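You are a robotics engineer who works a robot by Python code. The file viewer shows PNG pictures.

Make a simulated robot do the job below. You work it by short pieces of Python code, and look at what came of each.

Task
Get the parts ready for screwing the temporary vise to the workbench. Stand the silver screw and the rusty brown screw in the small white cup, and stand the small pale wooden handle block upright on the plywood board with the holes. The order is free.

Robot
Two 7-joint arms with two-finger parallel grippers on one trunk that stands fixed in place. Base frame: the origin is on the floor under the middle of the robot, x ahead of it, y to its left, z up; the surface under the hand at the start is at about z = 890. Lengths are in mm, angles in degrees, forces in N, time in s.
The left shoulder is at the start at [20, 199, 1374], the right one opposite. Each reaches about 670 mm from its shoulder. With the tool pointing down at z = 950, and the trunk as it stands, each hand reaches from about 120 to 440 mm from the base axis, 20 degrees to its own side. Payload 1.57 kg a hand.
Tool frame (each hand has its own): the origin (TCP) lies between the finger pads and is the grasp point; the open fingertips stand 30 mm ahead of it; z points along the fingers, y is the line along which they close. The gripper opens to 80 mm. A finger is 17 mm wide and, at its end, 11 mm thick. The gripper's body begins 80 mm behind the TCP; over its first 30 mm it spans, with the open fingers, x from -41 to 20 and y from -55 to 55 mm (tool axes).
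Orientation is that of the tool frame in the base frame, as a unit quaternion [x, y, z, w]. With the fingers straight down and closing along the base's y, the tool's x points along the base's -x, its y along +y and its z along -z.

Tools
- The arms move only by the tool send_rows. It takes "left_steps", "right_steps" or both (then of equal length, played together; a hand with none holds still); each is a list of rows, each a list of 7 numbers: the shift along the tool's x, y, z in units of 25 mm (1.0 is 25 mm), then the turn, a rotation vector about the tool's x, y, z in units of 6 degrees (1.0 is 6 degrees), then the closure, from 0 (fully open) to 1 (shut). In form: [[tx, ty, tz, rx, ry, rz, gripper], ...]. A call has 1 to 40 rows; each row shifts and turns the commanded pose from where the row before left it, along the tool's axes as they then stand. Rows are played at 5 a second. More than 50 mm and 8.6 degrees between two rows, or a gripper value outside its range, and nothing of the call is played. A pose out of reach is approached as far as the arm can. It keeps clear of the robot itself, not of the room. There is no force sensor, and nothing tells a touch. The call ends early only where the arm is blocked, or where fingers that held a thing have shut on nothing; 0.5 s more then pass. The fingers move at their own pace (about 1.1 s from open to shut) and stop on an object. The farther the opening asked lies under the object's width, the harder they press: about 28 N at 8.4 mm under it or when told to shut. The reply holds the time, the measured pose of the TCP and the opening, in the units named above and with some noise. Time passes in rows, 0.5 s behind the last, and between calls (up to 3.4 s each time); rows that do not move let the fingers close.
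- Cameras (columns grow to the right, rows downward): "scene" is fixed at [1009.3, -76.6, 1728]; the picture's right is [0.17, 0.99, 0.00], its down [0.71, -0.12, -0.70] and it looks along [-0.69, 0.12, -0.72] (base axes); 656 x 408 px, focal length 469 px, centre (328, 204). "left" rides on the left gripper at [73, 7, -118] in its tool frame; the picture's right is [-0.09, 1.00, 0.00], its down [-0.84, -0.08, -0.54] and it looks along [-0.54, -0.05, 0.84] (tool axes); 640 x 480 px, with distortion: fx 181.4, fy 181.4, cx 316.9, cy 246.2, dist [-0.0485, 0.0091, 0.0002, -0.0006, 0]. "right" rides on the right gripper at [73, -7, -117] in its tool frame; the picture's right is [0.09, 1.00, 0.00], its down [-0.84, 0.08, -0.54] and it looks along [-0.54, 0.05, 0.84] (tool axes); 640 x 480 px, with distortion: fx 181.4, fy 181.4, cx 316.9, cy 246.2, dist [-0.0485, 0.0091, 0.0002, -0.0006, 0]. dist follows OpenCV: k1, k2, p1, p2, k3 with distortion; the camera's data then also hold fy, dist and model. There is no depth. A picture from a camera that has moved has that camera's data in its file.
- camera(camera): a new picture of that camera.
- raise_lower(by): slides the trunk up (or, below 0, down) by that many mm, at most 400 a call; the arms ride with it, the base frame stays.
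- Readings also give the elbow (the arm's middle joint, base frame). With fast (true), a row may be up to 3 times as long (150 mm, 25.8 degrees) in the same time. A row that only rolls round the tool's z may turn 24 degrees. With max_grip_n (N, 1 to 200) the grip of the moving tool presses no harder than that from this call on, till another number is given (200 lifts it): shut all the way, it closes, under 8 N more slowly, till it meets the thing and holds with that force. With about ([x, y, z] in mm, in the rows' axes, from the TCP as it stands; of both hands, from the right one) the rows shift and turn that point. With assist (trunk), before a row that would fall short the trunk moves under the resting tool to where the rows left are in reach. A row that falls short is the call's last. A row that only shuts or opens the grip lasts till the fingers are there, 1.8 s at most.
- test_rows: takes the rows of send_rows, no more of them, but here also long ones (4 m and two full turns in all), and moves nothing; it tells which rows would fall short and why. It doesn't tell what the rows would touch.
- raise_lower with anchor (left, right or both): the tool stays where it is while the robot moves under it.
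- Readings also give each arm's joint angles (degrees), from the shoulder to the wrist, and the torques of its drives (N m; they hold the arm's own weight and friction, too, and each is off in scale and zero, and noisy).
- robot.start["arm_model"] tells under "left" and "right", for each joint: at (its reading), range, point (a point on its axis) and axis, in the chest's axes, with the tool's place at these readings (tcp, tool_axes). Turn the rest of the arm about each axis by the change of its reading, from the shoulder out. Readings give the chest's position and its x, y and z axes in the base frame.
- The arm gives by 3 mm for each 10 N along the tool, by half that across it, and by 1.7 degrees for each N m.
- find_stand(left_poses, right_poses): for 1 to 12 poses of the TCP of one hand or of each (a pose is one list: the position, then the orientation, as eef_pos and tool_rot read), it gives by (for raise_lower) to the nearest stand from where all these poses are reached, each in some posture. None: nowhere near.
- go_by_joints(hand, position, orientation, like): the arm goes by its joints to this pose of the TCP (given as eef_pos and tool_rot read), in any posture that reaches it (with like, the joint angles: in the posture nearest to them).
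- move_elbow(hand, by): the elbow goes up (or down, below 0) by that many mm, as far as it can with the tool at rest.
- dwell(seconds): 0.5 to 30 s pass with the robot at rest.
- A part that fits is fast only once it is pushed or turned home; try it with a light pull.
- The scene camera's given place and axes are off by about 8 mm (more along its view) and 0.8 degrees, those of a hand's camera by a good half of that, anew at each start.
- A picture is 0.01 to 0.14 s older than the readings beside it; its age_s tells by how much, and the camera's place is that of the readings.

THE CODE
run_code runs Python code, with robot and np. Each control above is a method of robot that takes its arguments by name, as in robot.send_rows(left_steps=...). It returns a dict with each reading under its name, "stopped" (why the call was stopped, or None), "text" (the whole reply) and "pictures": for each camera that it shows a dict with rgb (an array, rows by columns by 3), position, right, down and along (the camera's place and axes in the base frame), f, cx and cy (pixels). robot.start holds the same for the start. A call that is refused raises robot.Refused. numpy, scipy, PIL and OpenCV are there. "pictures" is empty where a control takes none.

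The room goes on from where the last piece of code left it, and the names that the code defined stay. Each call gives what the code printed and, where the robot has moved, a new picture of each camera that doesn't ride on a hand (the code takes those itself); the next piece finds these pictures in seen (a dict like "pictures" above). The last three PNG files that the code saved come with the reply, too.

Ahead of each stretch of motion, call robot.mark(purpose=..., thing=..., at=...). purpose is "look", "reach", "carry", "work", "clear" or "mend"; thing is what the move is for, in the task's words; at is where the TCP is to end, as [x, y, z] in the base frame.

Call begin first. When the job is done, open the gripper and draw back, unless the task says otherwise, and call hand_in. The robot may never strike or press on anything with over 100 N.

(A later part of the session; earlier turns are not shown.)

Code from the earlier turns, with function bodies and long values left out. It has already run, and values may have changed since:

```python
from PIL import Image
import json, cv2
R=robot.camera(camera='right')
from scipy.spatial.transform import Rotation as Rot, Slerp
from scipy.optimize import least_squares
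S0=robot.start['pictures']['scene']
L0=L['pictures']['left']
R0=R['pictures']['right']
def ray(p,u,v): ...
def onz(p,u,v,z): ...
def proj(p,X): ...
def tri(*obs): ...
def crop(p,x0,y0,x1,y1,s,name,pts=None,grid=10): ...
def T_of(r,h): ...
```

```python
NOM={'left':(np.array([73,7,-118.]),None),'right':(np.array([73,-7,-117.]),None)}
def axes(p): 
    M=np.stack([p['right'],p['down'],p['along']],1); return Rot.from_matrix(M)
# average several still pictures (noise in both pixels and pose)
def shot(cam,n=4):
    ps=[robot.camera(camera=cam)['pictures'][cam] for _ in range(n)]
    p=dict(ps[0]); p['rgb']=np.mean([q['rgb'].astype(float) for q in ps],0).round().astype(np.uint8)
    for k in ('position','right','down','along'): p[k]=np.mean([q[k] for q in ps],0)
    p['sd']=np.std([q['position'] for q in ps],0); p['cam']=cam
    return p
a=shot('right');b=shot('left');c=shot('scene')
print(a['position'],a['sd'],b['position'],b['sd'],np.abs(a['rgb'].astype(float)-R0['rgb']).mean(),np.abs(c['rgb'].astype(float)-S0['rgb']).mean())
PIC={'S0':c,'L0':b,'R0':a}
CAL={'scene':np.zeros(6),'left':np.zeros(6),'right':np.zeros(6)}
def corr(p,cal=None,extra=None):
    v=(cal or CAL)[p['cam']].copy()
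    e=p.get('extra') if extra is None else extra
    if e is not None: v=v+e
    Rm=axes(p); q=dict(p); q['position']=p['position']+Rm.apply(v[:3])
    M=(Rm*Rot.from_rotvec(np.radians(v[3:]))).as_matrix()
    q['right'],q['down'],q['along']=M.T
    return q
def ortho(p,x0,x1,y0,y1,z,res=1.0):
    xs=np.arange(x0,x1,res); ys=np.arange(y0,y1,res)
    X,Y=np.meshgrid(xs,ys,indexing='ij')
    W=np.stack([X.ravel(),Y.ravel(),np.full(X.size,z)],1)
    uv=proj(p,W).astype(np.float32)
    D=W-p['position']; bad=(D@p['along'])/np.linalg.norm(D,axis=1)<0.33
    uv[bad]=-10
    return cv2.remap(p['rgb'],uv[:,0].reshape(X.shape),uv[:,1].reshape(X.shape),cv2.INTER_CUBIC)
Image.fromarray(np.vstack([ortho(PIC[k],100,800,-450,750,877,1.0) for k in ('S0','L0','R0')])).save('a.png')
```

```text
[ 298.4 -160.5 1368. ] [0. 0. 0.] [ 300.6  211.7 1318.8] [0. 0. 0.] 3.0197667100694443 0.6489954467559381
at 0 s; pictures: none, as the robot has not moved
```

View /workdir/runs/start0/a.png

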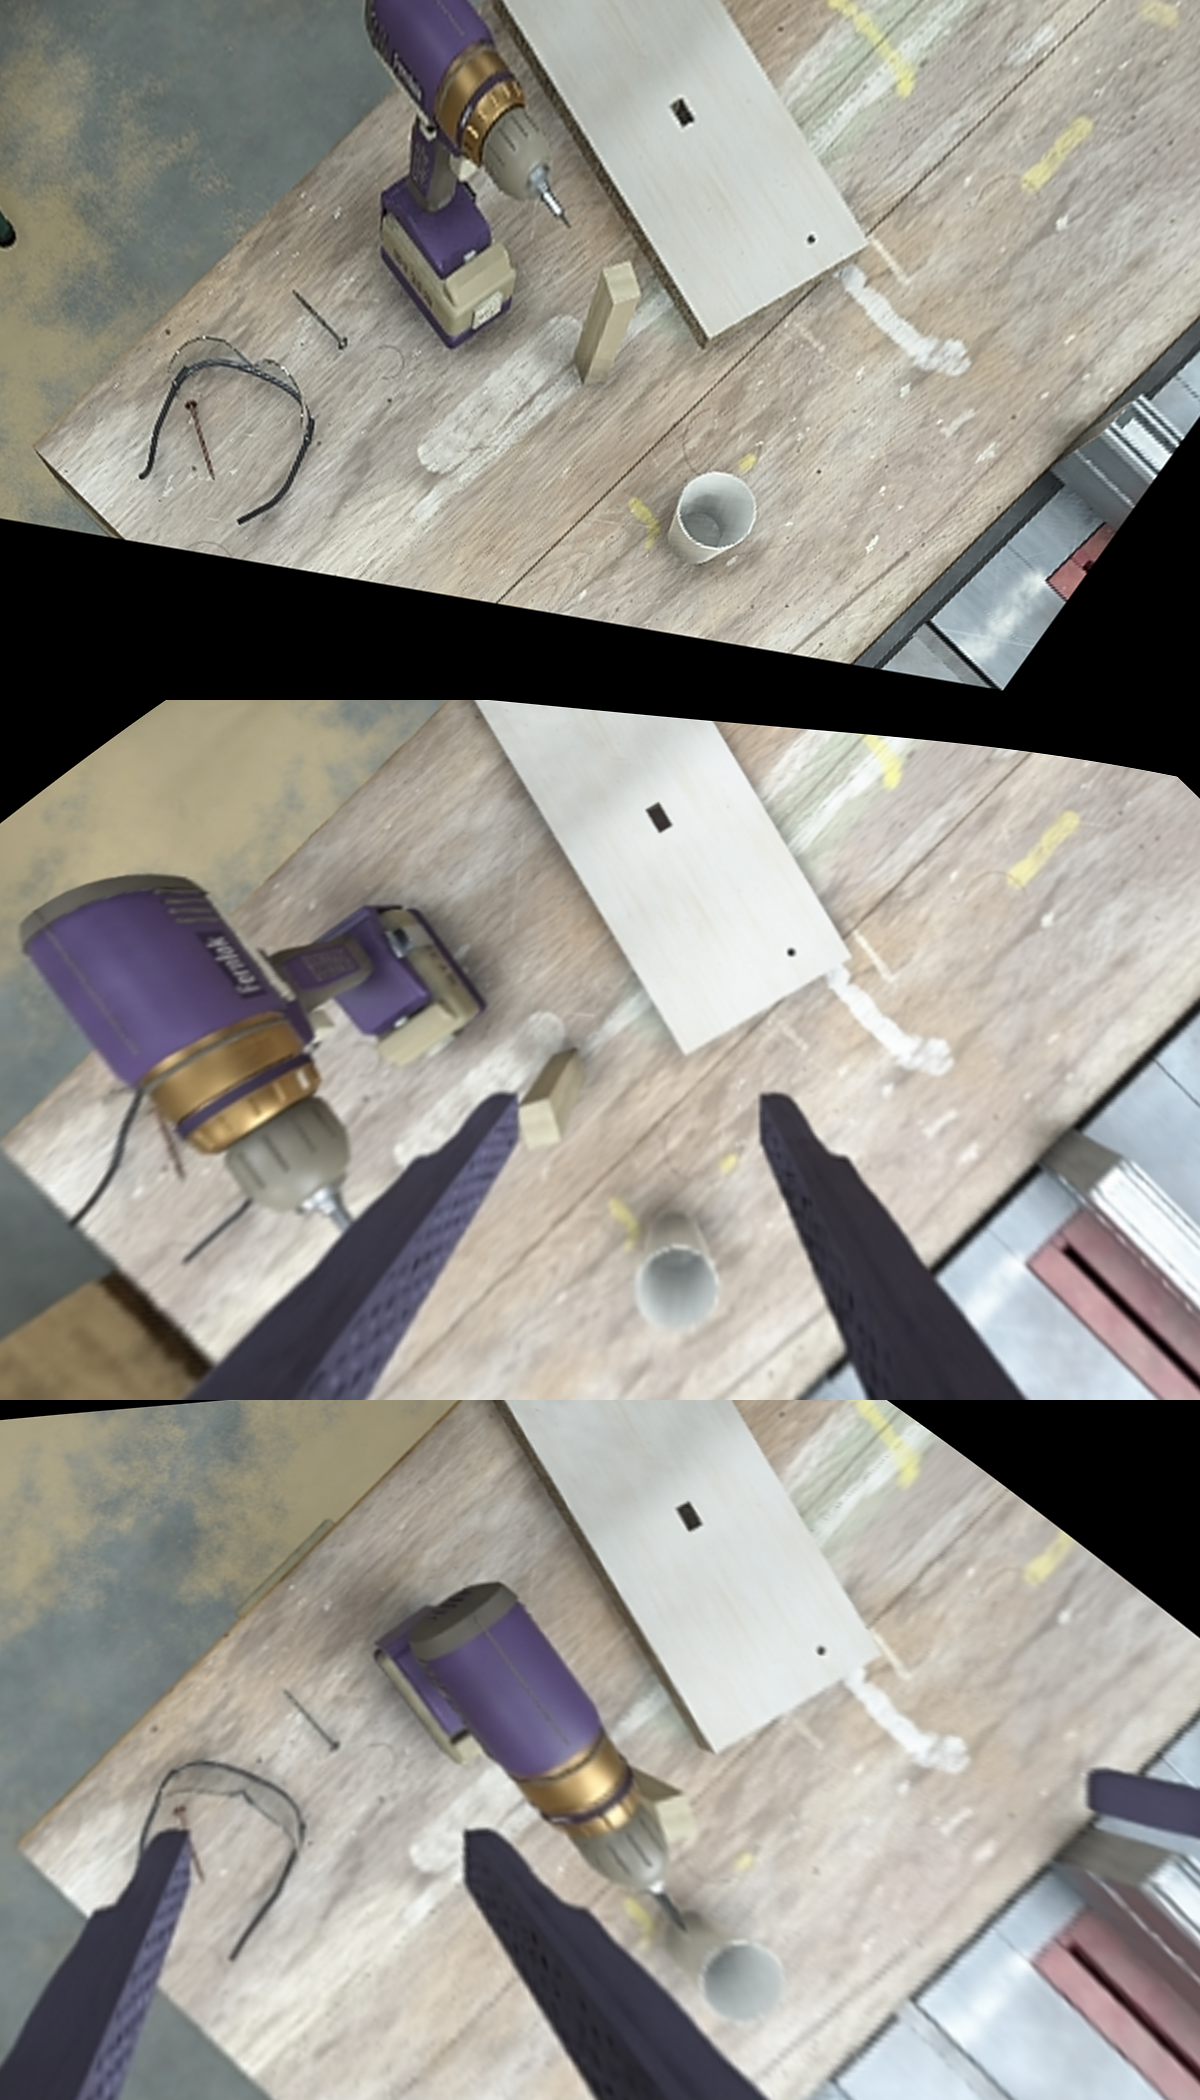

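```python
PIC['L0']['tool']=T_of(robot.start,'left'); PIC['R0']['tool']=T_of(robot.start,'right')
TIPS=np.array([[8.5,-40,30],[8.5,40,30],[-8.5,-40,30],[-8.5,40,30]],float)
TIPUV={'right':np.array([(275.6,218.8),(367.6,226.3),(276.5,235),(363.7,242.3)]),'left':np.array([(269.3,220.9),(361.3,213.5),(273.6,236.7),(360.8,230)])}
# nominal mounts in the tool frame
def mount(h):
    s=1 if h=='left' else -1
    p={k:PIC['L0'][k] for k in ('f','cx','cy','fy','dist')}
    p.update(cam=h,position=np.array([72.6,6.5,-117.5]) if h=='left' else np.array([73.4,-7.4,-117.3]),
      right=np.array([-0.0916*s,0.9958,0]),down=np.array([-0.8367,-0.0768*s,-0.5424]),along=np.array([-0.5401,-0.0497*s,0.8401]))
    return p
MOUNT={h:mount(h) for h in ('left','right')}
# known world points seen in pictures
KNOWN=[]
for h,uvs in (('right',[(199.3,163.8),(254.2,157.3)]),('left',[(402,162.2),(450,156.4)])):
    t,Rm=T_of(robot.start,h)
    for y,uv in zip((-44.5,44.5),uvs): KNOWN.append(('S0',t+Rm.apply([-8.5,y,30]),uv,0.7))
FREE={'stip':{'S0':(243.8,280),'R0':(311.5,171.8)},'shead':{'S0':(268.5,297),'R0':(328.3,195)},
 'rhead':{'S0':(194.8,333.5),'R0':(272.2,212.2)},'rtip':{'S0':(206,367.5),'R0':(280.8,234.2)},
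 'gtip':{'S0':(219.5,387),'R0':(289.7,255)},
 'slot':{'S0':(394.5,201.2),'R0':(495.5,111.5),'L0':(311.2,80.5)},
 'hole':{'S0':(460.8,231.8),'R0':(510.2,178.8),'L0':(377.3,152.4)},
 'corner':{'S0':(433.3,270.8),'R0':(456.5,210.3),'L0':(332.3,201.3)},
 'cup':{'S0':(465.5,341.5),'R0':(432.3,270),'L0':(332.7,271.7)},
 'btop':{'S0':(388.5,257),'L0':(279.8,230)},'dtip':{'S0':(361,241),'R0':(422.8,258)}}
MATCH=[] # (a,uv,b,uv) on the bench
ZT=877.
def ba(verbose=True):
    global ZT,PTS
    names=list(FREE); hp=[k for k in PIC if PIC[k]['cam']!='scene']
    X0=np.array([tri(*[(corr(PIC[k]),*uv) for k,uv in FREE[n].items()])[0] for n in names])
    # pre-undistort matches
    groups={}
    for a,ua,b,ub in MATCH: groups.setdefault((a,b),[]).append((ua,ub))
    G=[]
    for (a,b),l in groups.items():
        da=np.array([axes(PIC[a]).inv().apply(ray(PIC[a],*u)[1]) for u,_ in l]); G.append((a,b,da,np.array([u for _,u in l])))
    def unpack(x):
        cal={'scene':x[:6],'left':x[6:12],'right':x[12:18]}; zt=x[18]
        ex={k:x[19+6*i:25+6*i] for i,k in enumerate(hp)}
        return cal,zt,ex,x[19+6*len(hp):].reshape(-1,3)
    def f(x,parts=False):
        cal,zt,ex,X=unpack(x); C={k:corr(PIC[k],cal,ex.get(k,np.zeros(6))) for k in PIC}; r={}
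        r['prior']=np.concatenate([cal['scene']/[8,8,14,.8,.8,.8],cal['left']/[4,4,6,.45,.45,.45],cal['right']/[4,4,6,.45,.45,.45]]+[ex[k]/[.4,.4,.4,.06,.06,.06] for k in hp])
        r['tips']=np.concatenate([((proj(corr(MOUNT[h],cal),TIPS)-TIPUV[h])/0.4).ravel() for h in MOUNT])
        r['known']=np.concatenate([(proj(C[k],W)-uv)/s for k,W,uv,s in KNOWN])
        r['free']=np.concatenate([(proj(C[k],X[i])-uv)/0.6 for i,n in enumerate(names) for k,uv in FREE[n].items()])
        for a,b,da,ub in G:
            d=axes(C[a]).apply(da); o=C[a]['position']; W=o+d*((zt-o[2])/d[:,2])[:,None]
            r[a+b]=((proj(C[b],W)-ub)/0.5).ravel()
        return r if parts else np.concatenate(list(r.values()))
    x0=np.concatenate([CAL['scene'],CAL['left'],CAL['right'],[ZT],np.zeros(6*len(hp)),X0.ravel()])
    s=least_squares(f,x0,loss='soft_l1',f_scale=1.5)
    cal,ZT,ex,X=unpack(s.x); CAL.update({k:v.copy() for k,v in cal.items()})
    for k in hp: PIC[k]['extra']=ex[k].copy()
    PTS=dict(zip(names,X))
    sd=np.sqrt(np.diag(np.linalg.inv(s.jac.T@s.jac)))
    if verbose:
        print({k:v.round(2).tolist() for k,v in CAL.items()}); print('ZT',round(ZT,2),'+-',sd[18].round(2))
        print({k:(len(v),round(float(np.sqrt(np.mean(v**2))),2)) for k,v in f(s.x,True).items()})
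        for n in names: print(n,PTS[n].round(1))
ba()
def band(im,s1,s2):
    g=cv2.cvtColor(im,cv2.COLOR_RGB2GRAY).astype(np.float32)
    return cv2.GaussianBlur(g,(0,0),s1)-cv2.GaussianBlur(g,(0,0),s2),g
def automatch(a,b,box=(100,800,-450,750),half=24,srch=8,step=30,thr=0.72,s1=1.6,res=1.0):
    global MATCH
    A=corr(PIC[a]);B=corr(PIC[b])
    (ia,ga),(ib,gb)=[band(ortho(p,*box,ZT,res),s1,s1*5) for p in (A,B)]
    out=[];m=half+srch
    for i in range(m,ia.shape[0]-m,step):
        for j in range(m,ia.shape[1]-m,step):
            x=box[0]+i*res;y=box[2]+j*res
            if (x-548)*0.719+(y+420)*0.695<half*res*1.3: continue
            if ga[i-m:i+m,j-m:j+m].min()<75 or gb[i-m:i+m,j-m:j+m].min()<85: continue
            c=cv2.matchTemplate(ib[i-m:i+m+1,j-m:j+m+1],ia[i-half:i+half+1,j-half:j+half+1],cv2.TM_CCOEFF_NORMED)
            u,v=np.unravel_index(c.argmax(),c.shape)
            if c.max()<thr or min(u,v)==0 or max(u,v)==2*srch: continue
            g=np.array([c[u+1,v]-c[u-1,v],c[u,v+1]-c[u,v-1]])/2
            hxy=(c[u+1,v+1]+c[u-1,v-1]-c[u+1,v-1]-c[u-1,v+1])/4
            H=np.array([[c[u+1,v]+c[u-1,v]-2*c[u,v],hxy],[hxy,c[u,v+1]+c[u,v-1]-2*c[u,v]]])
            ev=np.linalg.eigvalsh(-H)
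            if ev[0]<0.15*ev[1]: continue
            d=np.array([u-srch,v-srch])-np.linalg.solve(H,g)
            out.append((a,proj(A,[x,y,ZT]),b,proj(B,[x+d[0]*res,y+d[1]*res,ZT])))
    MATCH=[q for q in MATCH if (q[0],q[2])!=(a,b)]+out
    return len(out)
print(automatch('S0','L0'),automatch('S0','R0'),automatch('L0','R0'))
ba()
```

```text
Traceback (most recent call last):
  File "code7", line 62, in <module>
    ba()
    ~~^^
  File "code7", line 57, in ba
    sd=np.sqrt(np.diag(np.linalg.inv(s.jac.T@s.jac)))
                       ~~~~~~~~~~~~~^^^^^^^^^^^^^^^
numpy.linalg.LinAlgError: Singular matrix
at 0 s; pictures: none, as the robot has not moved
```

```python
print(CAL,PTS)
def band(im,s1,s2):
    g=cv2.cvtColor(im,cv2.COLOR_RGB2GRAY).astype(np.float32)
    return cv2.GaussianBlur(g,(0,0),s1)-cv2.GaussianBlur(g,(0,0),s2),g
def automatch(a,b,box=(100,800,-450,750),half=24,srch=8,step=30,thr=0.72,s1=1.6,res=1.0):
    global MATCH
    A=corr(PIC[a]);B=corr(PIC[b])
    (ia,ga),(ib,gb)=[band(ortho(p,*box,ZT,res),s1,s1*5) for p in (A,B)]
    out=[];m=half+srch
    for i in range(m,ia.shape[0]-m,step):
        for j in range(m,ia.shape[1]-m,step):
            x=box[0]+i*res;y=box[2]+j*res
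            if (x-548)*0.719+(y+420)*0.695<half*res*1.3: continue
            if ga[i-m:i+m,j-m:j+m].min()<75 or gb[i-m:i+m,j-m:j+m].min()<85: continue
            c=cv2.matchTemplate(ib[i-m:i+m+1,j-m:j+m+1],ia[i-half:i+half+1,j-half:j+half+1],cv2.TM_CCOEFF_NORMED)
            u,v=np.unravel_index(c.argmax(),c.shape)
            if c.max()<thr or min(u,v)==0 or max(u,v)==2*srch: continue
            g=np.array([c[u+1,v]-c[u-1,v],c[u,v+1]-c[u,v-1]])/2
            hxy=(c[u+1,v+1]+c[u-1,v-1]-c[u+1,v-1]-c[u-1,v+1])/4
            H=np.array([[c[u+1,v]+c[u-1,v]-2*c[u,v],hxy],[hxy,c[u,v+1]+c[u,v-1]-2*c[u,v]]])
            ev=np.linalg.eigvalsh(-H)
            if ev[0]<0.15*ev[1]: continue
            d=np.array([u-srch,v-srch])-np.linalg.solve(H,g)
            out.append((a,proj(A,[x,y,ZT]),b,proj(B,[x+d[0]*res,y+d[1]*res,ZT])))
    MATCH=[q for q in MATCH if (q[0],q[2])!=(a,b)]+out
    return len(out)
ZT=PTS['stip'][2]-1
print(automatch('S0','L0'),automatch('S0','R0'),automatch('L0','R0'))
ba()
```

```text
{'scene': array([-3.3348841 ,  0.45978021, -2.34898706,  0.48670681, -0.52660513,
        0.21913199]), 'left': array([-0.53426736, -0.00613372,  2.10121858,  0.12087967,  0.59372715,
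       -0.03712597]), 'right': array([-3.65853666, -5.63245449,  2.38345804, -0.48031022,  0.09324605,
        0.13870487])} {'stip': array([ 387.27949385, -168.85617493,  889.61766792]), 'shead': array([ 441.12590189, -119.68017457,  891.13564237]), 'rhead': array([ 502.22085395, -269.49692876,  892.78770718]), 'rtip': array([ 574.22728324, -247.89299569,  886.51909731]), 'gtip': array([ 629.30503296, -218.04676088,  914.15067976]), 'slot': array([222.3905116 , 211.66787529, 903.2986678 ]), 'hole': array([348.2161156 , 336.19406613, 904.13820735]), 'corner': array([444.61895704, 238.0701492 , 903.71198821]), 'cup': array([631.23734944, 231.06100484, 938.34509116]), 'btop': array([461.40845885, 126.19520068, 997.75298006]), 'dtip': array([ 485.49105461,   60.84006349, 1087.09623546])}
99 120 82
{'scene': [-5.61, 5.83, -0.64, 0.8, -0.44, 0.3], 'left': [0.17, -0.37, 0.57, -0.07, 0.35, 0.01], 'right': [-3.41, -5.69, 2.55, -0.49, 0.02, 0.2]}
ZT 887.35 +- 0.97
{'prior': (30, 0.56), 'tips': (16, 1.06), 'known': (8, 1.57), 'free': (52, 0.27), 'S0L0': (198, 1.51), 'S0R0': (240, 0.29), 'L0R0': (164, 0.33)}
stip [ 387.  -168.9  891. ]
shead [ 440.8 -120.   892.3]
rhead [ 501.6 -269.4  893.8]
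rtip [ 573.5 -248.   887.5]
gtip [ 628.6 -218.4  914.9]
slot [222.7 211.1 904.3]
hole [348.7 335.  905.2]
corner [444.8 236.7 904.9]
cup [631.5 229.  939.6]
btop [461.8 124.8 998.2]
dtip [ 485.7   60.  1087.1]
at 0 s; pictures: none, as the robot has not moved
```

```python
def C(k): return corr(PIC[k])
crop(PIC['S0'],370,242,410,302,16,'a.png',grid=5)
crop(PIC['L0'],262,195,302,245,18,'b.png',grid=5)
crop(PIC['S0'],438,315,494,375,16,'c.png',grid=5)
AM=robot.start['arm_model']
def fk(h,q,allp=False):
    m=AM[h]; Rm=np.eye(3); t=np.zeros(3); pts=[];axs=[]
    for i in range(7):
        p=Rm@np.array(m['point'][i])+t; a=Rm@np.array(m['axis'][i]); a/=np.linalg.norm(a); pts.append(p);axs.append(a)
        Q=cv2.Rodrigues(a*np.radians(q[i]-m['at'][i]))[0]
        t=Q@(t-p)+p; Rm=Q@Rm
    P=Rm@np.array(m['tcp'])+t; A=Rm@np.array(m['tool_axes']).T
    return (P,A,np.array(pts),np.array(axs)) if allp else (P,A)
for h in AM:
    for e in (2,10,20,30,40):
        P,A,pts,_=fk(h,[0,0,0,e,0,0,0],True); print(h,e,P.round(),np.linalg.norm(pts[5]-pts[1]).round(1),A.round(2).T.tolist() if e==2 else '')
```

```text
left 2 [  35.  199. -671.] 460.9 [[-1.0, 0.0, -0.04], [0.0, 1.0, -0.0], [0.04, -0.0, -1.0]]
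left 10 [  95.  199. -668.] 462.9 
left 20 [ 169.  199. -653.] 462.2 
left 30 [ 239.  199. -625.] 458.0 
left 40 [ 303.  199. -586.] 450.3 
right 2 [  35. -199. -671.] 460.8 [[-1.0, -0.0, -0.03], [-0.0, 1.0, -0.0], [0.03, -0.0, -1.0]]
right 10 [  95. -199. -668.] 462.8 
right 20 [ 169. -199. -653.] 462.1 
right 30 [ 239. -199. -625.] 457.9 
right 40 [ 303. -199. -586.] 450.2
at 0 s; pictures: a.png, b.png, c.png
```

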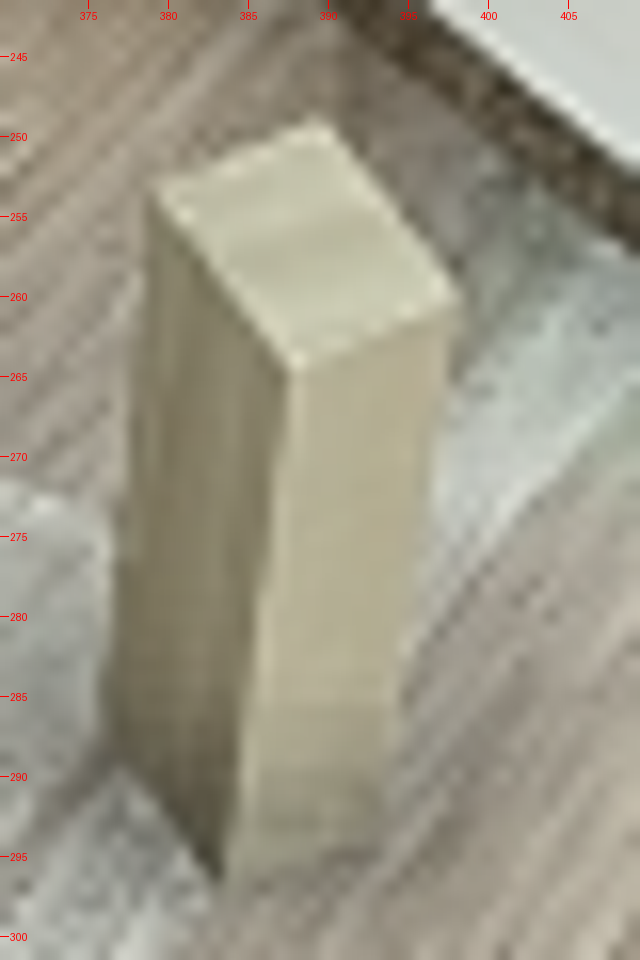

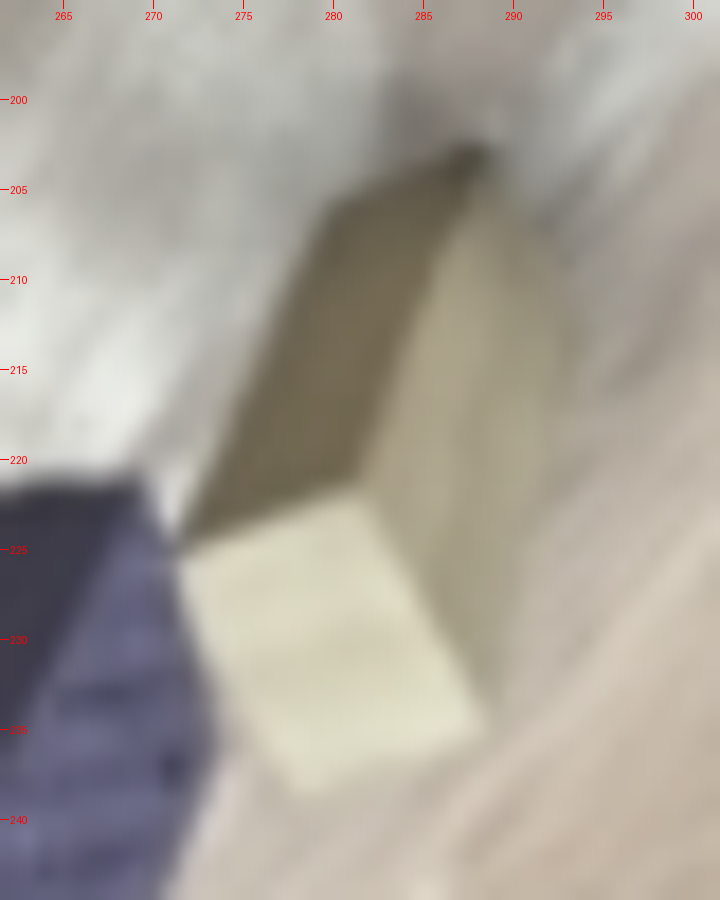

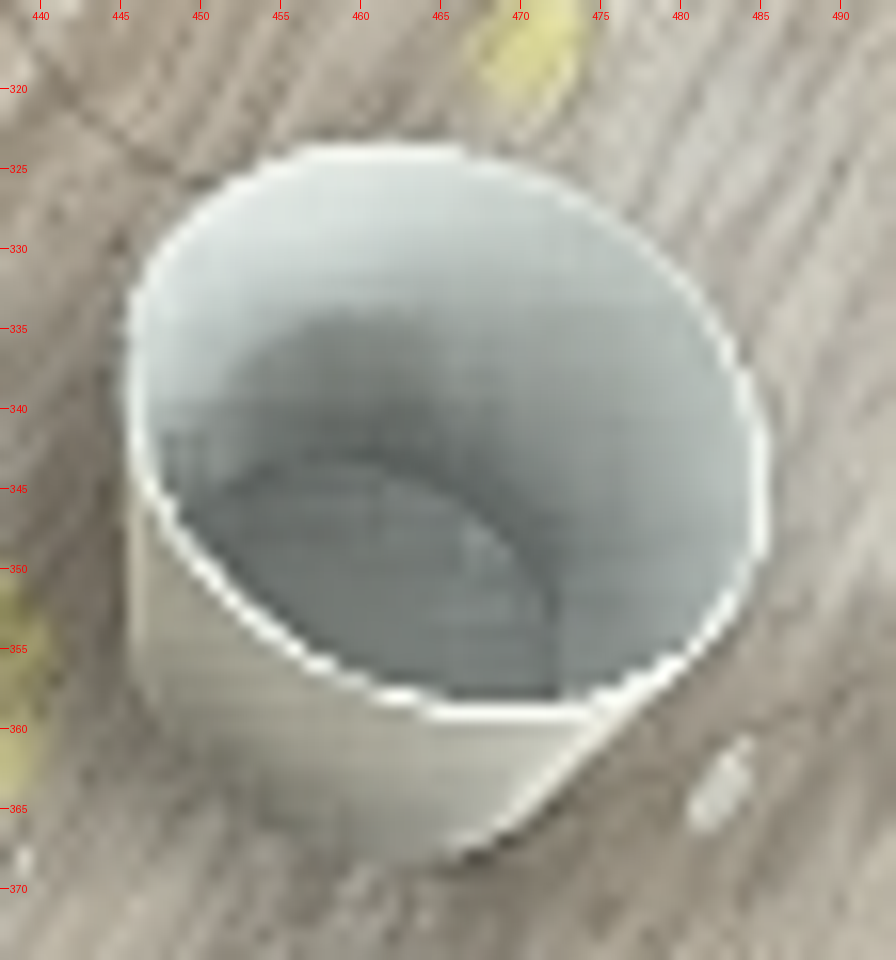

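```python
S,Lc,Rc=C('S0'),C('L0'),C('R0')
bs=[(378.8,253.5),(389.5,248.8),(398.3,259.8),(387.8,264.7)]; bl=[(271.2,225.3),(281.4,221.5),(288.5,235),(278.2,238.9)]
BT=np.array([tri((S,*a),(Lc,*b))[0] for a,b in zip(bs,bl)]); print(BT,BT.mean(0))
for i in range(4):
    d=BT[(i+1)%4]-BT[i]; print(np.linalg.norm(d).round(1),np.degrees(np.arctan2(d[1],d[0])).round(1))
print('foot',onz(S,383.5,297,ZT),onz(Lc,288.3,202.2,ZT))
def circ(P):
    A=np.c_[2*P[:,:2],np.ones(len(P))]; s=np.linalg.lstsq(A,(P[:,:2]**2).sum(1),rcond=None)[0]; return s[:2].round(1),np.sqrt(s[2]+s[0]**2+s[1]**2).round(1)
print('rim',circ(np.array([onz(S,*u,940) for u in [(461,323.8),(445.7,338),(485,345),(469,359.2),(452,352),(479,331),(450,328.5),(482,354)]])))
for z in (889,892,896): print('floor',z,circ(np.array([onz(S,*u,z) for u in [(450.5,346),(458,343),(465,344.5),(470,348.7),(472.3,355)]])))
print('drill top',tri((S,280,173),(Rc,395,155)),tri((S,305,190),(Rc,407.5,197.5)))
print('drill back', [onz(S,267,185,1087).round(), onz(S,283,169,1105).round(),onz(Rc,364,157,1087).round(),onz(Rc,410,137,1087).round()])
print('glasses R hinge',tri((S,255.5,331),(Rc,314.3,220)),'nose',tri((S,225,312),(Rc,294.5,208.5)))
print('left temple tip',tri((S,166.5,372.5),(Lc,148,270.5)))
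for u in [(192.5,318.5),(187,326),(181,338),(176,349),(173,362),(171,368),(166.5,372.5)]: print(u,onz(S,*u,892).round(),onz(S,*u,910).round())
for u in [(184,321),(189,312),(202,304),(211,304),(234,309)]: print('lens',u,onz(S,*u,930).round())
for u in [(205,314),(225,314),(245,320)]: print('brow',u,onz(S,*u,891).round())
```

```text
[[ 449.9  109.1  997.6]
 [ 443.1  131.8  999.6]
 [ 473.5  140.9 1000.5]
 [ 481.   118.1  999.7]] [461.875 124.975 999.35 ]
23.8 106.7
31.7 16.7
24.0 -71.8
32.4 -163.9
foot [479.40809737 118.34568    887.35453235] [443.94516901 131.04181494 887.35453235]
rim (array([631., 229.]), np.float64(35.2))
floor 889 (array([629.2, 230.5]), np.float64(22.2))
floor 892 (array([630.6, 229.3]), np.float64(22.1))
floor 896 (array([632.5, 227.8]), np.float64(22.0))
drill top (array([ 313.2,  -65.2, 1118.6]), [0.1, 0.1]) (array([ 365.2,  -24.9, 1112.4]), [2.4, 2.4])
drill back [array([ 308.,  -93., 1087.]), array([ 286.,  -58., 1105.]), array([ 322.,  -95., 1087.]), array([ 292.,  -39., 1087.])]
glasses R hinge (array([ 515.9, -151.3,  892.4]), [0.4, 0.4]) nose (array([ 476.9, -206.3,  915.3]), [0.8, 0.8])
left temple tip (array([ 592.2, -308.7,  925.9]), [1.4, 1.4])
(192.5, 318.5) [ 465. -276.  892.] [ 477. -272.  910.]
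(187, 326) [ 481. -286.  892.] [ 492. -282.  910.]
(181, 338) [ 506. -297.  892.] [ 517. -292.  910.]
(176, 349) [ 528. -305.  892.] [ 538. -300.  910.]
(173, 362) [ 554. -309.  892.] [ 564. -304.  910.]
(171, 368) [ 566. -312.  892.] [ 575. -307.  910.]
(166.5, 372.5) [ 573. -319.  892.] [ 583. -314.  910.]
lens (184, 321) [ 493. -283.  930.]
lens (189, 312) [ 474. -274.  930.]
lens (202, 304) [ 460. -250.  930.]
lens (211, 304) [ 463. -232.  930.]
lens (234, 309) [ 483. -187.  930.]
brow (205, 314) [ 458. -251.  891.]
brow (225, 314) [ 466. -211.  891.]
brow (245, 320) [ 487. -171.  891.]
at 0 s; pictures: none, as the robot has not moved
```

```python
from scipy.interpolate import PchipInterpolator, CubicSpline
def unit(v): v=np.array(v,float); return v/np.linalg.norm(v)
def frame(z,x):
    z=unit(z); x=unit(np.array(x,float)-z*np.dot(x,z)); return Rot.from_matrix(np.stack([x,np.cross(z,x),z],1))
def azel(az,el): az,el=np.radians([az,el]); return np.array([np.cos(el)*np.cos(az),np.cos(el)*np.sin(az),np.sin(el)])
def tilted(az,tilt): return frame(azel(az,tilt-90),azel(az,tilt-180))
def at(point,Rm,local): return (np.array(point,float)-Rm.apply(local),Rm)
def pl(P): return [float(v) for v in P[0]]+[float(v) for v in P[1].as_quat()]
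DOWN=Rot.from_quat([0,1,0,0])
CMD={'left':(np.array([373.,205.4,1201.5]),DOWN),'right':(np.array([372.8,-152.8,1250.4]),DOWN)}
GRIP={'left':0.,'right':0.}
def path(h,wps,n=None,v=32.,w=7.,start=None):
    P=[start or CMD[h]]+list(wps)
    d=[max(np.linalg.norm(b[0]-a[0])/v,np.degrees((a[1].inv()*b[1]).magnitude())/w,1e-3) for a,b in zip(P,P[1:])]
    s=np.r_[0,np.cumsum(d)]
    fp=PchipInterpolator(s,np.array([p[0] for p in P])); fr=Slerp(s,Rot.concatenate([p[1] for p in P]))
    n=n or int(np.ceil(s[-1]))+2
    wt=np.ones(n)
    if n>=3: wt[0]=wt[-1]=0.35
    if n>=5: wt[1]=wt[-2]=0.7
    u=np.minimum(np.cumsum(wt)/wt.sum()*s[-1],s[-1])
    return [(fp(x),fr(x)) for x in u]
def rows_of(h,poses,g=None,start=None,gspan=(0,1)):
    cur=start or CMD[h]; rows=[]; g0=GRIP[h]; g=g0 if g is None else g
    for i,p in enumerate(poses):
        a=np.clip(((i+1)/len(poses)-gspan[0])/(gspan[1]-gspan[0]),0,1)
        rows.append([float(x) for x in np.r_[cur[1].inv().apply(p[0]-cur[0])/25,np.degrees((cur[1].inv()*p[1]).as_rotvec())/6,g if a>0 else g0]]); cur=p
    return rows
def opening(mm): return 1-mm/80
LAST=robot.start
def report(r):
    global LAST; LAST=r
    print('t',r.get('t'),'stopped',r['stopped'],'chest',r['chest position'])
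    for h in CMD:
        t,Rm=T_of(r,h)
        print(h,t,'err',(t-CMD[h][0]).round(1),np.degrees((Rm*CMD[h][1].inv()).as_rotvec()).round(2),'w',r[h+'_grip_width'],'q',r[h+'_joint angles'],'elbow',r[h+'_elbow'],'tau',r[h+'_joint torques'])
def plan(left=None,right=None,gl=None,gr=None,n=None,v=32.,w=7.,gspan=(0,1)):
    W={h:x for h,x in (('left',left),('right',right)) if x is not None}
    n=n or max(len(path(h,x,None,v,w)) for h,x in W.items())
    PP={h:path(h,x,n,v,w) for h,x in W.items()}
    return PP,{h+'_steps':rows_of(h,PP[h],{'left':gl,'right':gr}[h],gspan=gspan) for h in W}
def play(PP,rows,**kw):
    r=robot.send_rows(**rows,**kw)
    for h in PP:
        CMD[h]=PP[h][-1]; GRIP[h]=rows[h+'_steps'][-1][6]
    report(r)
    if r['stopped']: print(r['text'])
    return r
def move(kw={},**a): return play(*plan(**a),**kw)
def test(**a):
    PP,rows=plan(**a); r=robot.test_rows(**rows); print(len(list(rows.values())[0]),'rows:',r['text']); return r
def snap(name,cam):
    PIC[name]=shot(cam)
    if cam!='scene': PIC[name]['tool']=T_of(LAST,cam)
    return PIC[name]
sd=unit((PTS['stip']-PTS['shead'])*[1,1,0]); SG=PTS['shead']+45*sd; SG[2]=ZT+0.5
rd=unit((PTS['rtip']-PTS['rhead'])*[1,1,0]); RG=PTS['rhead']+42*rd; RG[2]=ZT+0.5
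print(SG,RG)
PS=at(SG,tilted(42.3,0),[0,0,30]); PR=at(RG,tilted(16.6,20),[8.5,0,30])
sH=azel(0,65); fw=azel(0,-25); Y=np.array([0,1.,0])
M=np.array([520,0,1225.])
HR1=at(M,frame(fw+Y,-sH),[0,0,27]); HR2=at(M,frame(fw+Y,sH),[0,0,27]); HL=at(M+28*sH,frame(fw-Y,-sH),[0,0,24])
PC=at([652,229,947],tilted(0,65),[0,0,24])
PB=at([462,125,975],tilted(-73,35),[0,0,15])
for nm,l,r_ in (('silver',None,[PS]),('rust',None,[PR]),('cup',[PC],None),('block',[PB],None),('all',[HL,PC,PB],[PS,PR,HR1,HR2])):
    kw={}
    if l: kw['left_poses']=[pl(p) for p in l]
    if r_: kw['right_poses']=[pl(p) for p in r_]
    try: print(nm,robot.find_stand(**kw)['text'])
    except robot.Refused as e: print(nm,e)
WL=(HL[0]-HL[1].apply([0,0,90]),HL[1])
r=test(left=[WL],right=[(np.array([PS[0][0],PS[0][1],1200]),PS[1])],gr=opening(30)); print(r)
```

```text
[ 407.52889048 -150.29684641  887.85453235] [ 541.87604435 -257.44535958  887.85453235]
silver by: -200.0
rust by: None
cup by: -300.0
block by: -200.0
all by: None
14 rows: every row is in reach
{'stopped': None, 'text': 'every row is in reach', 'every row is in reach': '', 'pictures': {}}
at 0 s; pictures: scene
```

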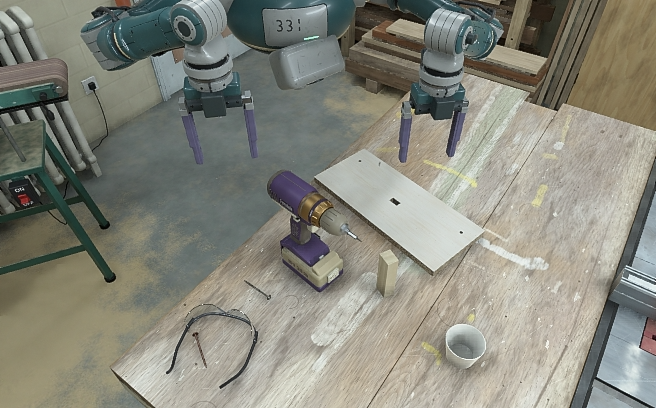

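```python
def wd(h,P,cz):
    w=P[0]-P[1].apply([0,0,210]); return np.linalg.norm(w-np.array([20,199*(1 if h=='left' else -1),cz])).round(1)
for tl in (21,22,24,26,28,30,35):
    P=at(RG,tilted(16.6,tl),[8.5,0,30]); print(tl,wd('right',P,1174),wd('right',P,1124),robot.find_stand(right_poses=[pl(P)])['text'])
for tl in (55,60,65,70,80):
    P=at([652,229,947],tilted(0,tl),[0,0,24]); print('cup',tl,wd('left',P,1174),wd('left',P,1124),robot.find_stand(left_poses=[pl(P)])['text'])
print(wd('right',PS,1274),wd('left',PB,1374),wd('left',PB,1274))
for nm,h,P in (('HL','left',HL),('HR1','right',HR1),('HR2','right',HR2)): print(nm,robot.find_stand(**{h+'_poses':[pl(P)]})['text'])
up=np.array([0,0,220.])
for tl in (18,20,21,22,24):
    P=at(RG+up,tilted(16.6,tl),[8.5,0,30]); print(tl,wd('right',P,1374),end=' '); test(right=[(P[0]+[0,0,60],P[1]),P])
```

```text
21 458.1 454.4 by: None
22 454.8 450.9 by: None
24 448.3 444.0 by: None
26 442.0 437.3 by: -300.0
28 436.0 430.8 by: -300.0
30 430.2 424.4 by: -300.0
35 416.7 409.5 by: -300.0
cup 55 451.0 443.4 by: None
cup 60 444.2 434.6 by: -300.0
cup 65 440.1 428.2 by: -300.0
cup 70 438.6 424.4 by: -300.0
cup 80 443.7 425.1 by: -400.0
417.0 460.4 423.1
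HL by: 0.0
HR1 by: 0.0
HR2 by: 0.0
18 466.4 11 rows: right hand would fall short: row 5, 6, 7 (row 5: the arm would meet the robot's body; short by 14.0 mm and 2.0 degrees; the last pose is in reach with the trunk moved by -50.0 mm; with assist the robot looks for a place from which the rows are in reach)
20 459.4 11 rows: right hand would fall short: row 5, 6, 7 (row 5: joint 7 at its end (1 is at the shoulder); short by 9.0 mm and 1.0 degrees; another posture of the arm reaches the last pose; with assist the robot looks for a place from which the rows are in reach)
21 456.0 11 rows: right hand would fall short: row 5, 6, 7 (row 5: joint 7 at its end (1 is at the shoulder); short by 5.0 mm and 1.0 degrees; another posture of the arm reaches the last pose; with assist the robot looks for a place from which the rows are in reach)
22 452.6 11 rows: right hand would fall short: row 6, 7 (row 6: joint 7 at its end (1 is at the shoulder); short by 24.0 mm and 4.0 degrees; another posture of the arm reaches the last pose; with assist the robot looks for a place from which the rows are in reach)
24 445.9 11 rows: right hand would fall short: row 6, 7 (row 6: joint 7 at its end (1 is at the shoulder); short by 19.0 mm and 3.0 degrees; another posture of the arm reaches the last pose; with assist the robot looks for a place from which the rows are in reach)
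at 0 s; pictures: scene
```

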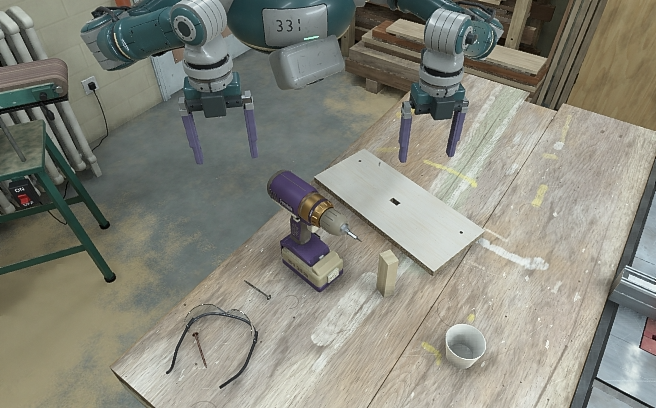

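```python
def swivel(h,pts):
    u=unit(pts[5]-pts[1]); e=pts[3]-pts[1]; dn=unit(np.array([0,0,-1.])+u*u[2]); out=np.cross(u,dn)*(1 if h=='left' else -1)
    return np.degrees(np.arctan2(e@out,e@dn))
def ik(h,P,cz,q0,sw=72,it=25):
    q=np.array(q0,float); p=P[0]-[0,0,cz]; A=P[1].as_matrix()
    for _ in range(it):
        t,B,pts,ax=fk(h,q,True)
        e=np.r_[(p-t)/200,cv2.Rodrigues(A@B.T)[0].ravel()]
        J=np.vstack([np.cross(ax,t-pts).T/200,ax.T])
        if sw is not None:
            u=unit(pts[5]-pts[1]); sg=1 if h=='left' else -1
            Js=np.r_[ax[:3]@u*sg,0,0,0,0]; N=np.linalg.svd(J)[2][-1]; es=np.radians(sw-swivel(h,pts))
        dq=J.T@np.linalg.solve(J@J.T+1e-5*np.eye(6),e)
        if sw is not None: dq=dq+N*np.clip(es/(Js@N),-.2,.2)*0.7
        q+=np.degrees(dq*min(1,0.4/max(abs(dq).max(),1e-9)))
        if abs(dq).max()<2e-3: break
    return q,np.linalg.norm(e[:3])*200
def seg(a,b,r,n=None):
    a=np.array(a,float);b=np.array(b,float); n=n or max(2,int(np.linalg.norm(b-a)/max(r*.6,5))+1)
    return [np.r_[a+(b-a)*t,r] for t in np.linspace(0,1,n)]
OBS={'drill':np.array(seg((315,-63,1087),(400,-2,1087),34)+seg((400,-2,1087),(440,27,1087),23)+seg((440,27,1087),(486,60,1087),5)+seg((350,-38,1060),(350,-38,950),28)+seg((350,-30,915),(405,8,915),52)),
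     'block':np.array(seg((462,125,900),(462,125,987),21))}
def hand_sph(P,w=30,fingers=True):
    l=seg((0,-38,-100),(0,38,-100),24)+[np.array([-24,0,-97,22])]+seg((0,-15,-130),(0,15,-130),40)+seg((40,0,-130),(73,0,-122),25)+seg((0,0,-165),(0,0,-210),47)
    if fingers:
        for s in(-1,1): l+=seg((0,s*(w/2+6),21),(0,s*(w/2+9),-70),10)
    a=np.array(l); a[:,:3]=P[0]+P[1].apply(a[:,:3]); return a
def arm_sph(h,q,cz):
    pts=fk(h,q,True)[2]+[0,0,cz]; return np.array(seg(pts[1],pts[3],58)+seg(pts[3],pts[5],50))
def gap(A,B): return float((np.linalg.norm(A[:,None,:3]-B[None,:,:3],axis=2)-A[:,None,3]-B[None,:,3]).min())
def follow(h,wps,cz,q0,start,sw=72,show=True,name=''):
    q=np.array(q0,float); Q=[];G={k:1e9 for k in OBS};em=0
    for P in path(h,wps,start=start):
        q,e=ik(h,P,cz,q,sw); Q.append(q); em=max(em,e)
        A=np.vstack([hand_sph(P),arm_sph(h,q,cz)])
        for k in OBS: G[k]=min(G[k],round(gap(A,OBS[k])))
    Q=np.array(Q)
    if show: print(name,len(Q),'end',Q[-1].round(),'j5-7 min',Q[:,4:].min(0).round(),'max',Q[:,4:].max(0).round(),'step',abs(np.diff(Q,axis=0)).max().round(),G,'e',round(em,1))
    return Q
CZ=1144
Z=np.array([0,0,1.])
def sh(P,d): return (P[0]+np.array(d,float),P[1])
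def back(P,d): return (P[0]-P[1].apply([0,0,d]),P[1])
FLIP=Rot.from_rotvec([0,0,np.pi])
PS=at(SG,tilted(42.3,0)*FLIP,[0,0,30]); PR=at(RG,tilted(16.6,21)*FLIP,[-8.5,0,30])
Q=follow('right',[sh(PS,[0,0,300])],1374,AM['right']['at'],CMD['right'],name='start')
qS=ik('right',PS,CZ,Q[-1])[0]; qR=ik('right',PR,CZ,qS)[0]; print(qS.round(),qR.round(),gap(np.vstack([hand_sph(PS),arm_sph('right',qS,CZ)]),OBS['drill']))
for az,tl in ((0,55),(0,65),(20,60),(-20,60)):
    PC=at([631,229,947]+20*azel(az,0),tilted(az,tl),[0,0,24]); print(az,tl,wd('left',PC,CZ),end=' ')
    Q=follow('left',[sh(PC,[0,0,1374-CZ])],1374,AM['left']['at'],CMD['left'])
```

```text
start 22 end [ 85.  27. -69.  76. -99. 108.   5.] j5-7 min [ -99.  108. -122.] max [-92. 112.   5.] step 6.0 {'drill': 107, 'block': 310} e 0.0
[  76.   28.  -70.   78. -105.  100.    4.] [  81.   26.  -70.   34. -104.   71.  -11.] 38.217534951412176
0 55 444.8  11 end [ 74.  24. -70.  45.  46. -39.  30.] j5-7 min [  46. -106.   30.] max [ 81. -39.  46.] step 10.0 {'drill': 147, 'block': 172} e 0.0
0 65 431.3  12 end [ 67.  29. -68.  56.  24. -31.  49.] j5-7 min [  24. -106.   41.] max [ 81. -31.  49.] step 10.0 {'drill': 146, 'block': 168} e 0.0
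20 60 447.8  11 end [ 74.  15. -72.  43.  17. -51.  67.] j5-7 min [  17. -106.   47.] max [ 80. -51.  67.] step 10.0 {'drill': 127, 'block': 164} e 0.1
-20 60 456.1  11 end [ 74.  26. -68.  33.  98. -29. -33.] j5-7 min [  65. -105.  -33.] max [ 98. -29.  46.] step 16.0 {'drill': 146, 'block': 172} e 0.0
at 0 s; pictures: none, as the robot has not moved
```

```python
import time
PC=at([631,229,947]+20*azel(10,0),tilted(10,62),[0,0,24]); qC=ik('left',PC,CZ,[70,22,-70,50,25,-40,55])[0]; print(qC.round())
def hposes(x,sR):
    M=x[:3]; s=azel(x[3],x[4]); dn=unit(-Z+s*s[2]); lf=np.cross(s,dn)
    zr=dn*np.cos(np.radians(x[5]))+lf*np.sin(np.radians(x[5])); zl=dn*np.cos(np.radians(x[6]))+lf*np.sin(np.radians(x[6]))
    sg=np.sign(sR[0]); Rr=frame(zr,sg*s)*Rot.align_vectors([[sg,0,0]],[sR])[0]
    return at(M,Rr,[0,0,27]),at(M+28*s,frame(zl,-s),[0,0,24])
def hres(x,sR,Ppick,st,show=False):
    HR,HL=hposes(x,sR)
    qr,er=ik('right',HR,CZ,st['r']); ql,el=ik('left',HL,CZ,st['l'])
    A=np.vstack([hand_sph(HR),arm_sph('right',qr,CZ)]);B=np.vstack([hand_sph(HL),arm_sph('left',ql,CZ)])
    g=[gap(A,OBS['drill']),gap(B,OBS['drill']),gap(hand_sph(HR,fingers=False),hand_sph(HL,fingers=False))]
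    ar=np.degrees((HR[1]*Ppick[1].inv()).magnitude()); al=np.degrees((HL[1]*PC[1].inv()).magnitude())
    p=lambda v:max(0,v)
    pen=[er,el,p(45-g[0]),p(45-g[1]),p(55-g[2]),p(40-qr[5]),p(qr[5]-100),p(40+ql[5]),p(-ql[5]-100),p(abs(qr[6])-140),p(abs(ql[6])-140),p(abs(qr[4])-135),p(abs(ql[4])-135),p(wd('right',HR,CZ)-440),p(wd('left',HL,CZ)-440)]
    if show: print(x.round(),'qr',qr.round(),'ql',ql.round(),np.round(g),round(ar),round(al),'zR',HR[1].apply(Z).round(2),'zL',HL[1].apply(Z).round(2))
    return (ar+2*al)/7+(np.linalg.norm(HR[0]-Ppick[0])+2*np.linalg.norm(HL[0]-PC[0]))/32+0.05*np.sum(np.square(pen))
from scipy.optimize import minimize
t0=time.time()
sR1=np.array([1,0,0.]); sR2=PR[1].inv().apply(-rd)
st={'r':[90,25,-70,50,-100,70,0],'l':[90,25,-70,50,100,-70,0]}
s=minimize(hres,[500,0,1150,0,30,45,-45],args=(sR1,PS,st),method='Nelder-Mead',options=dict(maxfev=500,initial_simplex=np.array([500,0,1150,0,30,45,-45])+np.vstack([np.zeros(7),15*np.eye(7)])))
print(hres(s.x,sR1,PS,st,True),time.time()-t0); X1=s.x
for x0,st in (([480,0,1170,60,0,20,-70],{'r':[90,25,-70,50,-100,70,120],'l':[90,25,-70,50,60,-50,0]}),([500,0,1200,0,60,30,-60],{'r':[90,25,-70,50,-70,50,140],'l':[90,25,-70,50,100,-50,0]}),([450,0,1170,-60,10,70,-20],{'r':[90,25,-70,50,-70,50,-140],'l':[90,25,-70,50,100,-70,-40]}),([450,0,1200,-90,50,100,10],{'r':[90,25,-70,50,-70,50,-140],'l':[90,25,-70,50,100,-70,-40]})):
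    s=minimize(hres,x0,args=(sR2,PR,st),method='Nelder-Mead',options=dict(maxfev=600,initial_simplex=np.array(x0)+np.vstack([np.zeros(7),15*np.eye(7)])))
    print(hres(s.x,sR2,PR,st,True),time.time()-t0)
```

```text
[ 70.  24. -70.  52.  19. -43.  60.]
[ 483.  -21. 1128.   15.   48.   61.  -17.] qr [ 90.  28. -71.  49. -40.  71. -28.] ql [ 98.   3. -62.  79.  46. -95.  71.] [44. 44. 54.] 71 19 zR [ 0.12  0.94 -0.32] zL [ 0.77 -0.09 -0.64]
45.4497211142573 3.493403434753418
[ 427.  102. 1114.  118.   64.  -24. -117.] qr [ 99.   5. -67.  51. -70.  77. 129.] ql [  62.   36.  -79.  141.  -33. -100.   98.] [43. 59. 77.] 110 46 zR [ 0.05  0.72 -0.7 ] zL [0.98 0.05 0.2 ]
61.6643444553466 7.677332401275635
[ 426.   -0. 1166.   22.   70.   63.  -34.] qr [100.  23. -71.  48. -43.  84. 141.] ql [  89.   17.  -59.  122.   29. -102.   78.] [44. 63. 84.] 141 24 zR [-0.06  0.87 -0.48] zL [ 0.94 -0.22 -0.28]
63.44813946116741 12.026933908462524
[ 507.  -19. 1107.  -28.   45.   58.  -23.] qr [  93.   31.  -68.   76.  -85.   61. -141.] ql [100.  12. -69.  49.  99. -68.   0.] [44. 59. 52.] 164 60 zR [ 0.46  0.65 -0.61] zL [ 0.4  -0.65 -0.65]
71.04847765695268 15.25047254562378
[ 389.  159. 1100.   15.   63.   38.  -43.] qr [  92.    5.  -65.   87. -104.   68. -141.] ql [ 43.  78. -22. 137.  69. -47.  51.] [ 44. 103.  54.] 162 39 zR [ 0.32  0.68 -0.65] zL [ 0.81 -0.49 -0.33]
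68.32063219792899 18.653453826904297
at 0 s; pictures: none, as the robot has not moved
```

```python
XH1=np.array([490,10,1165,5,55,55,-30.]); XH2=np.array([470,10,1195,15,70,60,-38.])
hres(XH1,sR1,PS,{'r':[90,25,-70,50,-60,70,0],'l':[90,25,-70,50,60,-70,50]},True)
hres(XH2,sR2,PR,{'r':[90,25,-70,50,-50,70,140],'l':[90,25,-70,50,60,-70,50]},True)
HR1,HL1=hposes(XH1,sR1); HR2,HL2=hposes(XH2,sR2)
def mid(A,B,t,p=None):
    return (A[0]*(1-t)+B[0]*t if p is None else np.array(p,float),Slerp([0,1],Rot.concatenate([A[1],B[1]]))(t))
W1=[sh(PS,[0,0,60]),mid(PS,HR1,0.15,[425,-150,1130]),mid(PS,HR1,0.6,[460,-90,1175]),HR1]
Q=follow('right',W1,CZ,qS,PS,name='S->H')
W2=[sh(PR,[-15,-3,70]),mid(PR,HR2,0.5,[500,-170,1150]),HR2]
Q=follow('right',W2,CZ,qR,PR,name='R->H')
Q=follow('left',[sh(PC,[0,0,80]),mid(PC,HL1,0.6,[540,130,1190]),HL1],CZ,qC,PC,name='C->H')
dz=[0,0,1374-CZ]
def longtest(h,wps,dz=dz):
    r=robot.test_rows(**{h+'_steps':rows_of(h,[sh(p,dz) for p in wps])}); print(h,r['text'])
longtest('right',[sh(PS,[0,0,60]),PS]+W1+[back(HR1,60),sh(PR,[-15,-3,70]),PR]+W2)
longtest('left',[back(HL1,80),HL1,sh(PC,[0,0,80]),PC,sh(PC,[0,0,80]),back(HL2,80),HL2,sh(PC,[0,0,80]),PC,sh(PC,[0,0,80]),back(PB,80),PB])
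```

```text
[ 490.   10. 1165.    5.   55.   55.  -30.] qr [ 91.  35. -68.  79. -65.  47.   2.] ql [ 98.  26. -63.  91.  64. -71.  55.] [63. 84. 69.] 71 35 zR [ 0.4   0.86 -0.33] zL [ 0.75 -0.44 -0.5 ]
[ 470.   10. 1195.   15.   70.   60.  -38.] qr [107.  12. -71.  27. -48.  85. 143.] ql [ 94.  29. -60. 111.  44. -74.  66.] [84. 84. 86.] 148 34 zR [ 0.1   0.86 -0.5 ] zL [ 0.87 -0.4  -0.27]
S->H 18 end [ 91.  35. -68.  79. -65.  47.   2.] j5-7 min [-104.   47.   -6.] max [-65. 112.   5.] step 9.0 {'drill': 30, 'block': 187} e 0.0
R->H 26 end [ 111.   -0. -227.   -1.  107.   95.  133.] j5-7 min [-105.   73.  -10.] max [107. 119. 133.] step 142.0 {'drill': 80, 'block': 211} e 78.3
C->H 15 end [ 98.  26. -63.  91.  64. -71.  55.] j5-7 min [ 21. -71.  44.] max [ 64. -45.  59.] step 7.0 {'drill': 84, 'block': 34} e 0.0
right right hand would fall short: row 4, 5, 6, 11, 12 (row 4: the arm would meet the robot's body; short by 77.0 mm and 6.0 degrees; the last pose is in reach with the trunk moved by 150.0 mm; with assist the robot looks for a place from which the rows are in reach)
left left hand would fall short: row 1, 2, 3, 6, 7 (row 1: the arm would meet the robot's body; short by 242.0 mm and 48.0 degrees; another posture of the arm reaches the last pose; with assist the robot looks for a place from which the rows are in reach)
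at 0 s; pictures: scene
```

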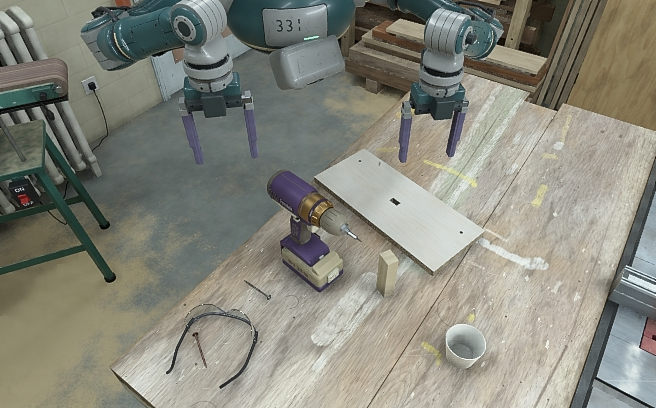

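```python
def ptest(h,wps,label=''):
    PP,rows=plan(**{h:wps}); 
    try: r=robot.test_rows(**rows)['text']
    except robot.Refused as e: r=str(e)
    print(label,len(PP[h]),r[:260]); return PP[h]
ptest('right',[(np.array([373,20,1250.]),DOWN)],'r to mid')
ptest('left',[(np.array([373,0,1200.]),DOWN)],'l to mid')
ptest('left',[(np.array([280,0,1180.]),DOWN)],'l to mid near')
ptest('left',[(np.array([200,0,1100.]),DOWN)],'l to mid nearer')
ptest('left',[(np.array([450,180,1230.]),HL1[1]),sh(back(HL1,80),dz),sh(HL1,dz)],'l turn first')
ptest('right',[(np.array([420,-150,1250.]),PS[1]),(np.array([470,-80,1280.]),HR1[1]),sh(HR1,dz)],'r turn first')
for nm,h,P in (('HL1','left',HL1),('HR1','right',HR1),('HL2','left',HL2),('HR2','right',HR2)): print(nm,robot.find_stand(**{h+'_poses':[pl(sh(P,dz))]})['text'])
```

```text
r to mid 8 every row is in reach
l to mid 9 every row is in reach
l to mid near 10 every row is in reach
l to mid nearer 11 left hand would fall short: row 8, 9, 10, 11 (row 8: the arm would meet the robot's body; short by 26.0 mm and 0.0 degrees; the last pose is in reach with the trunk moved by 150.0 mm; with assist the robot looks for a place from which the rows are in reach)
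l turn first 22 left hand would fall short: row 14, 15, 16, 17, 18 (row 14: the arm would meet the robot's body; short by 43.0 mm and 0.0 degrees; another posture of the arm reaches the last pose; with assist the robot looks for a place from which the rows are in reach)
r turn first 37 every row is in reach
HL1 by: 0.0
HR1 by: 100.0
HL2 by: 0.0
HR2 by: 200.0
at 0 s; pictures: scene
```

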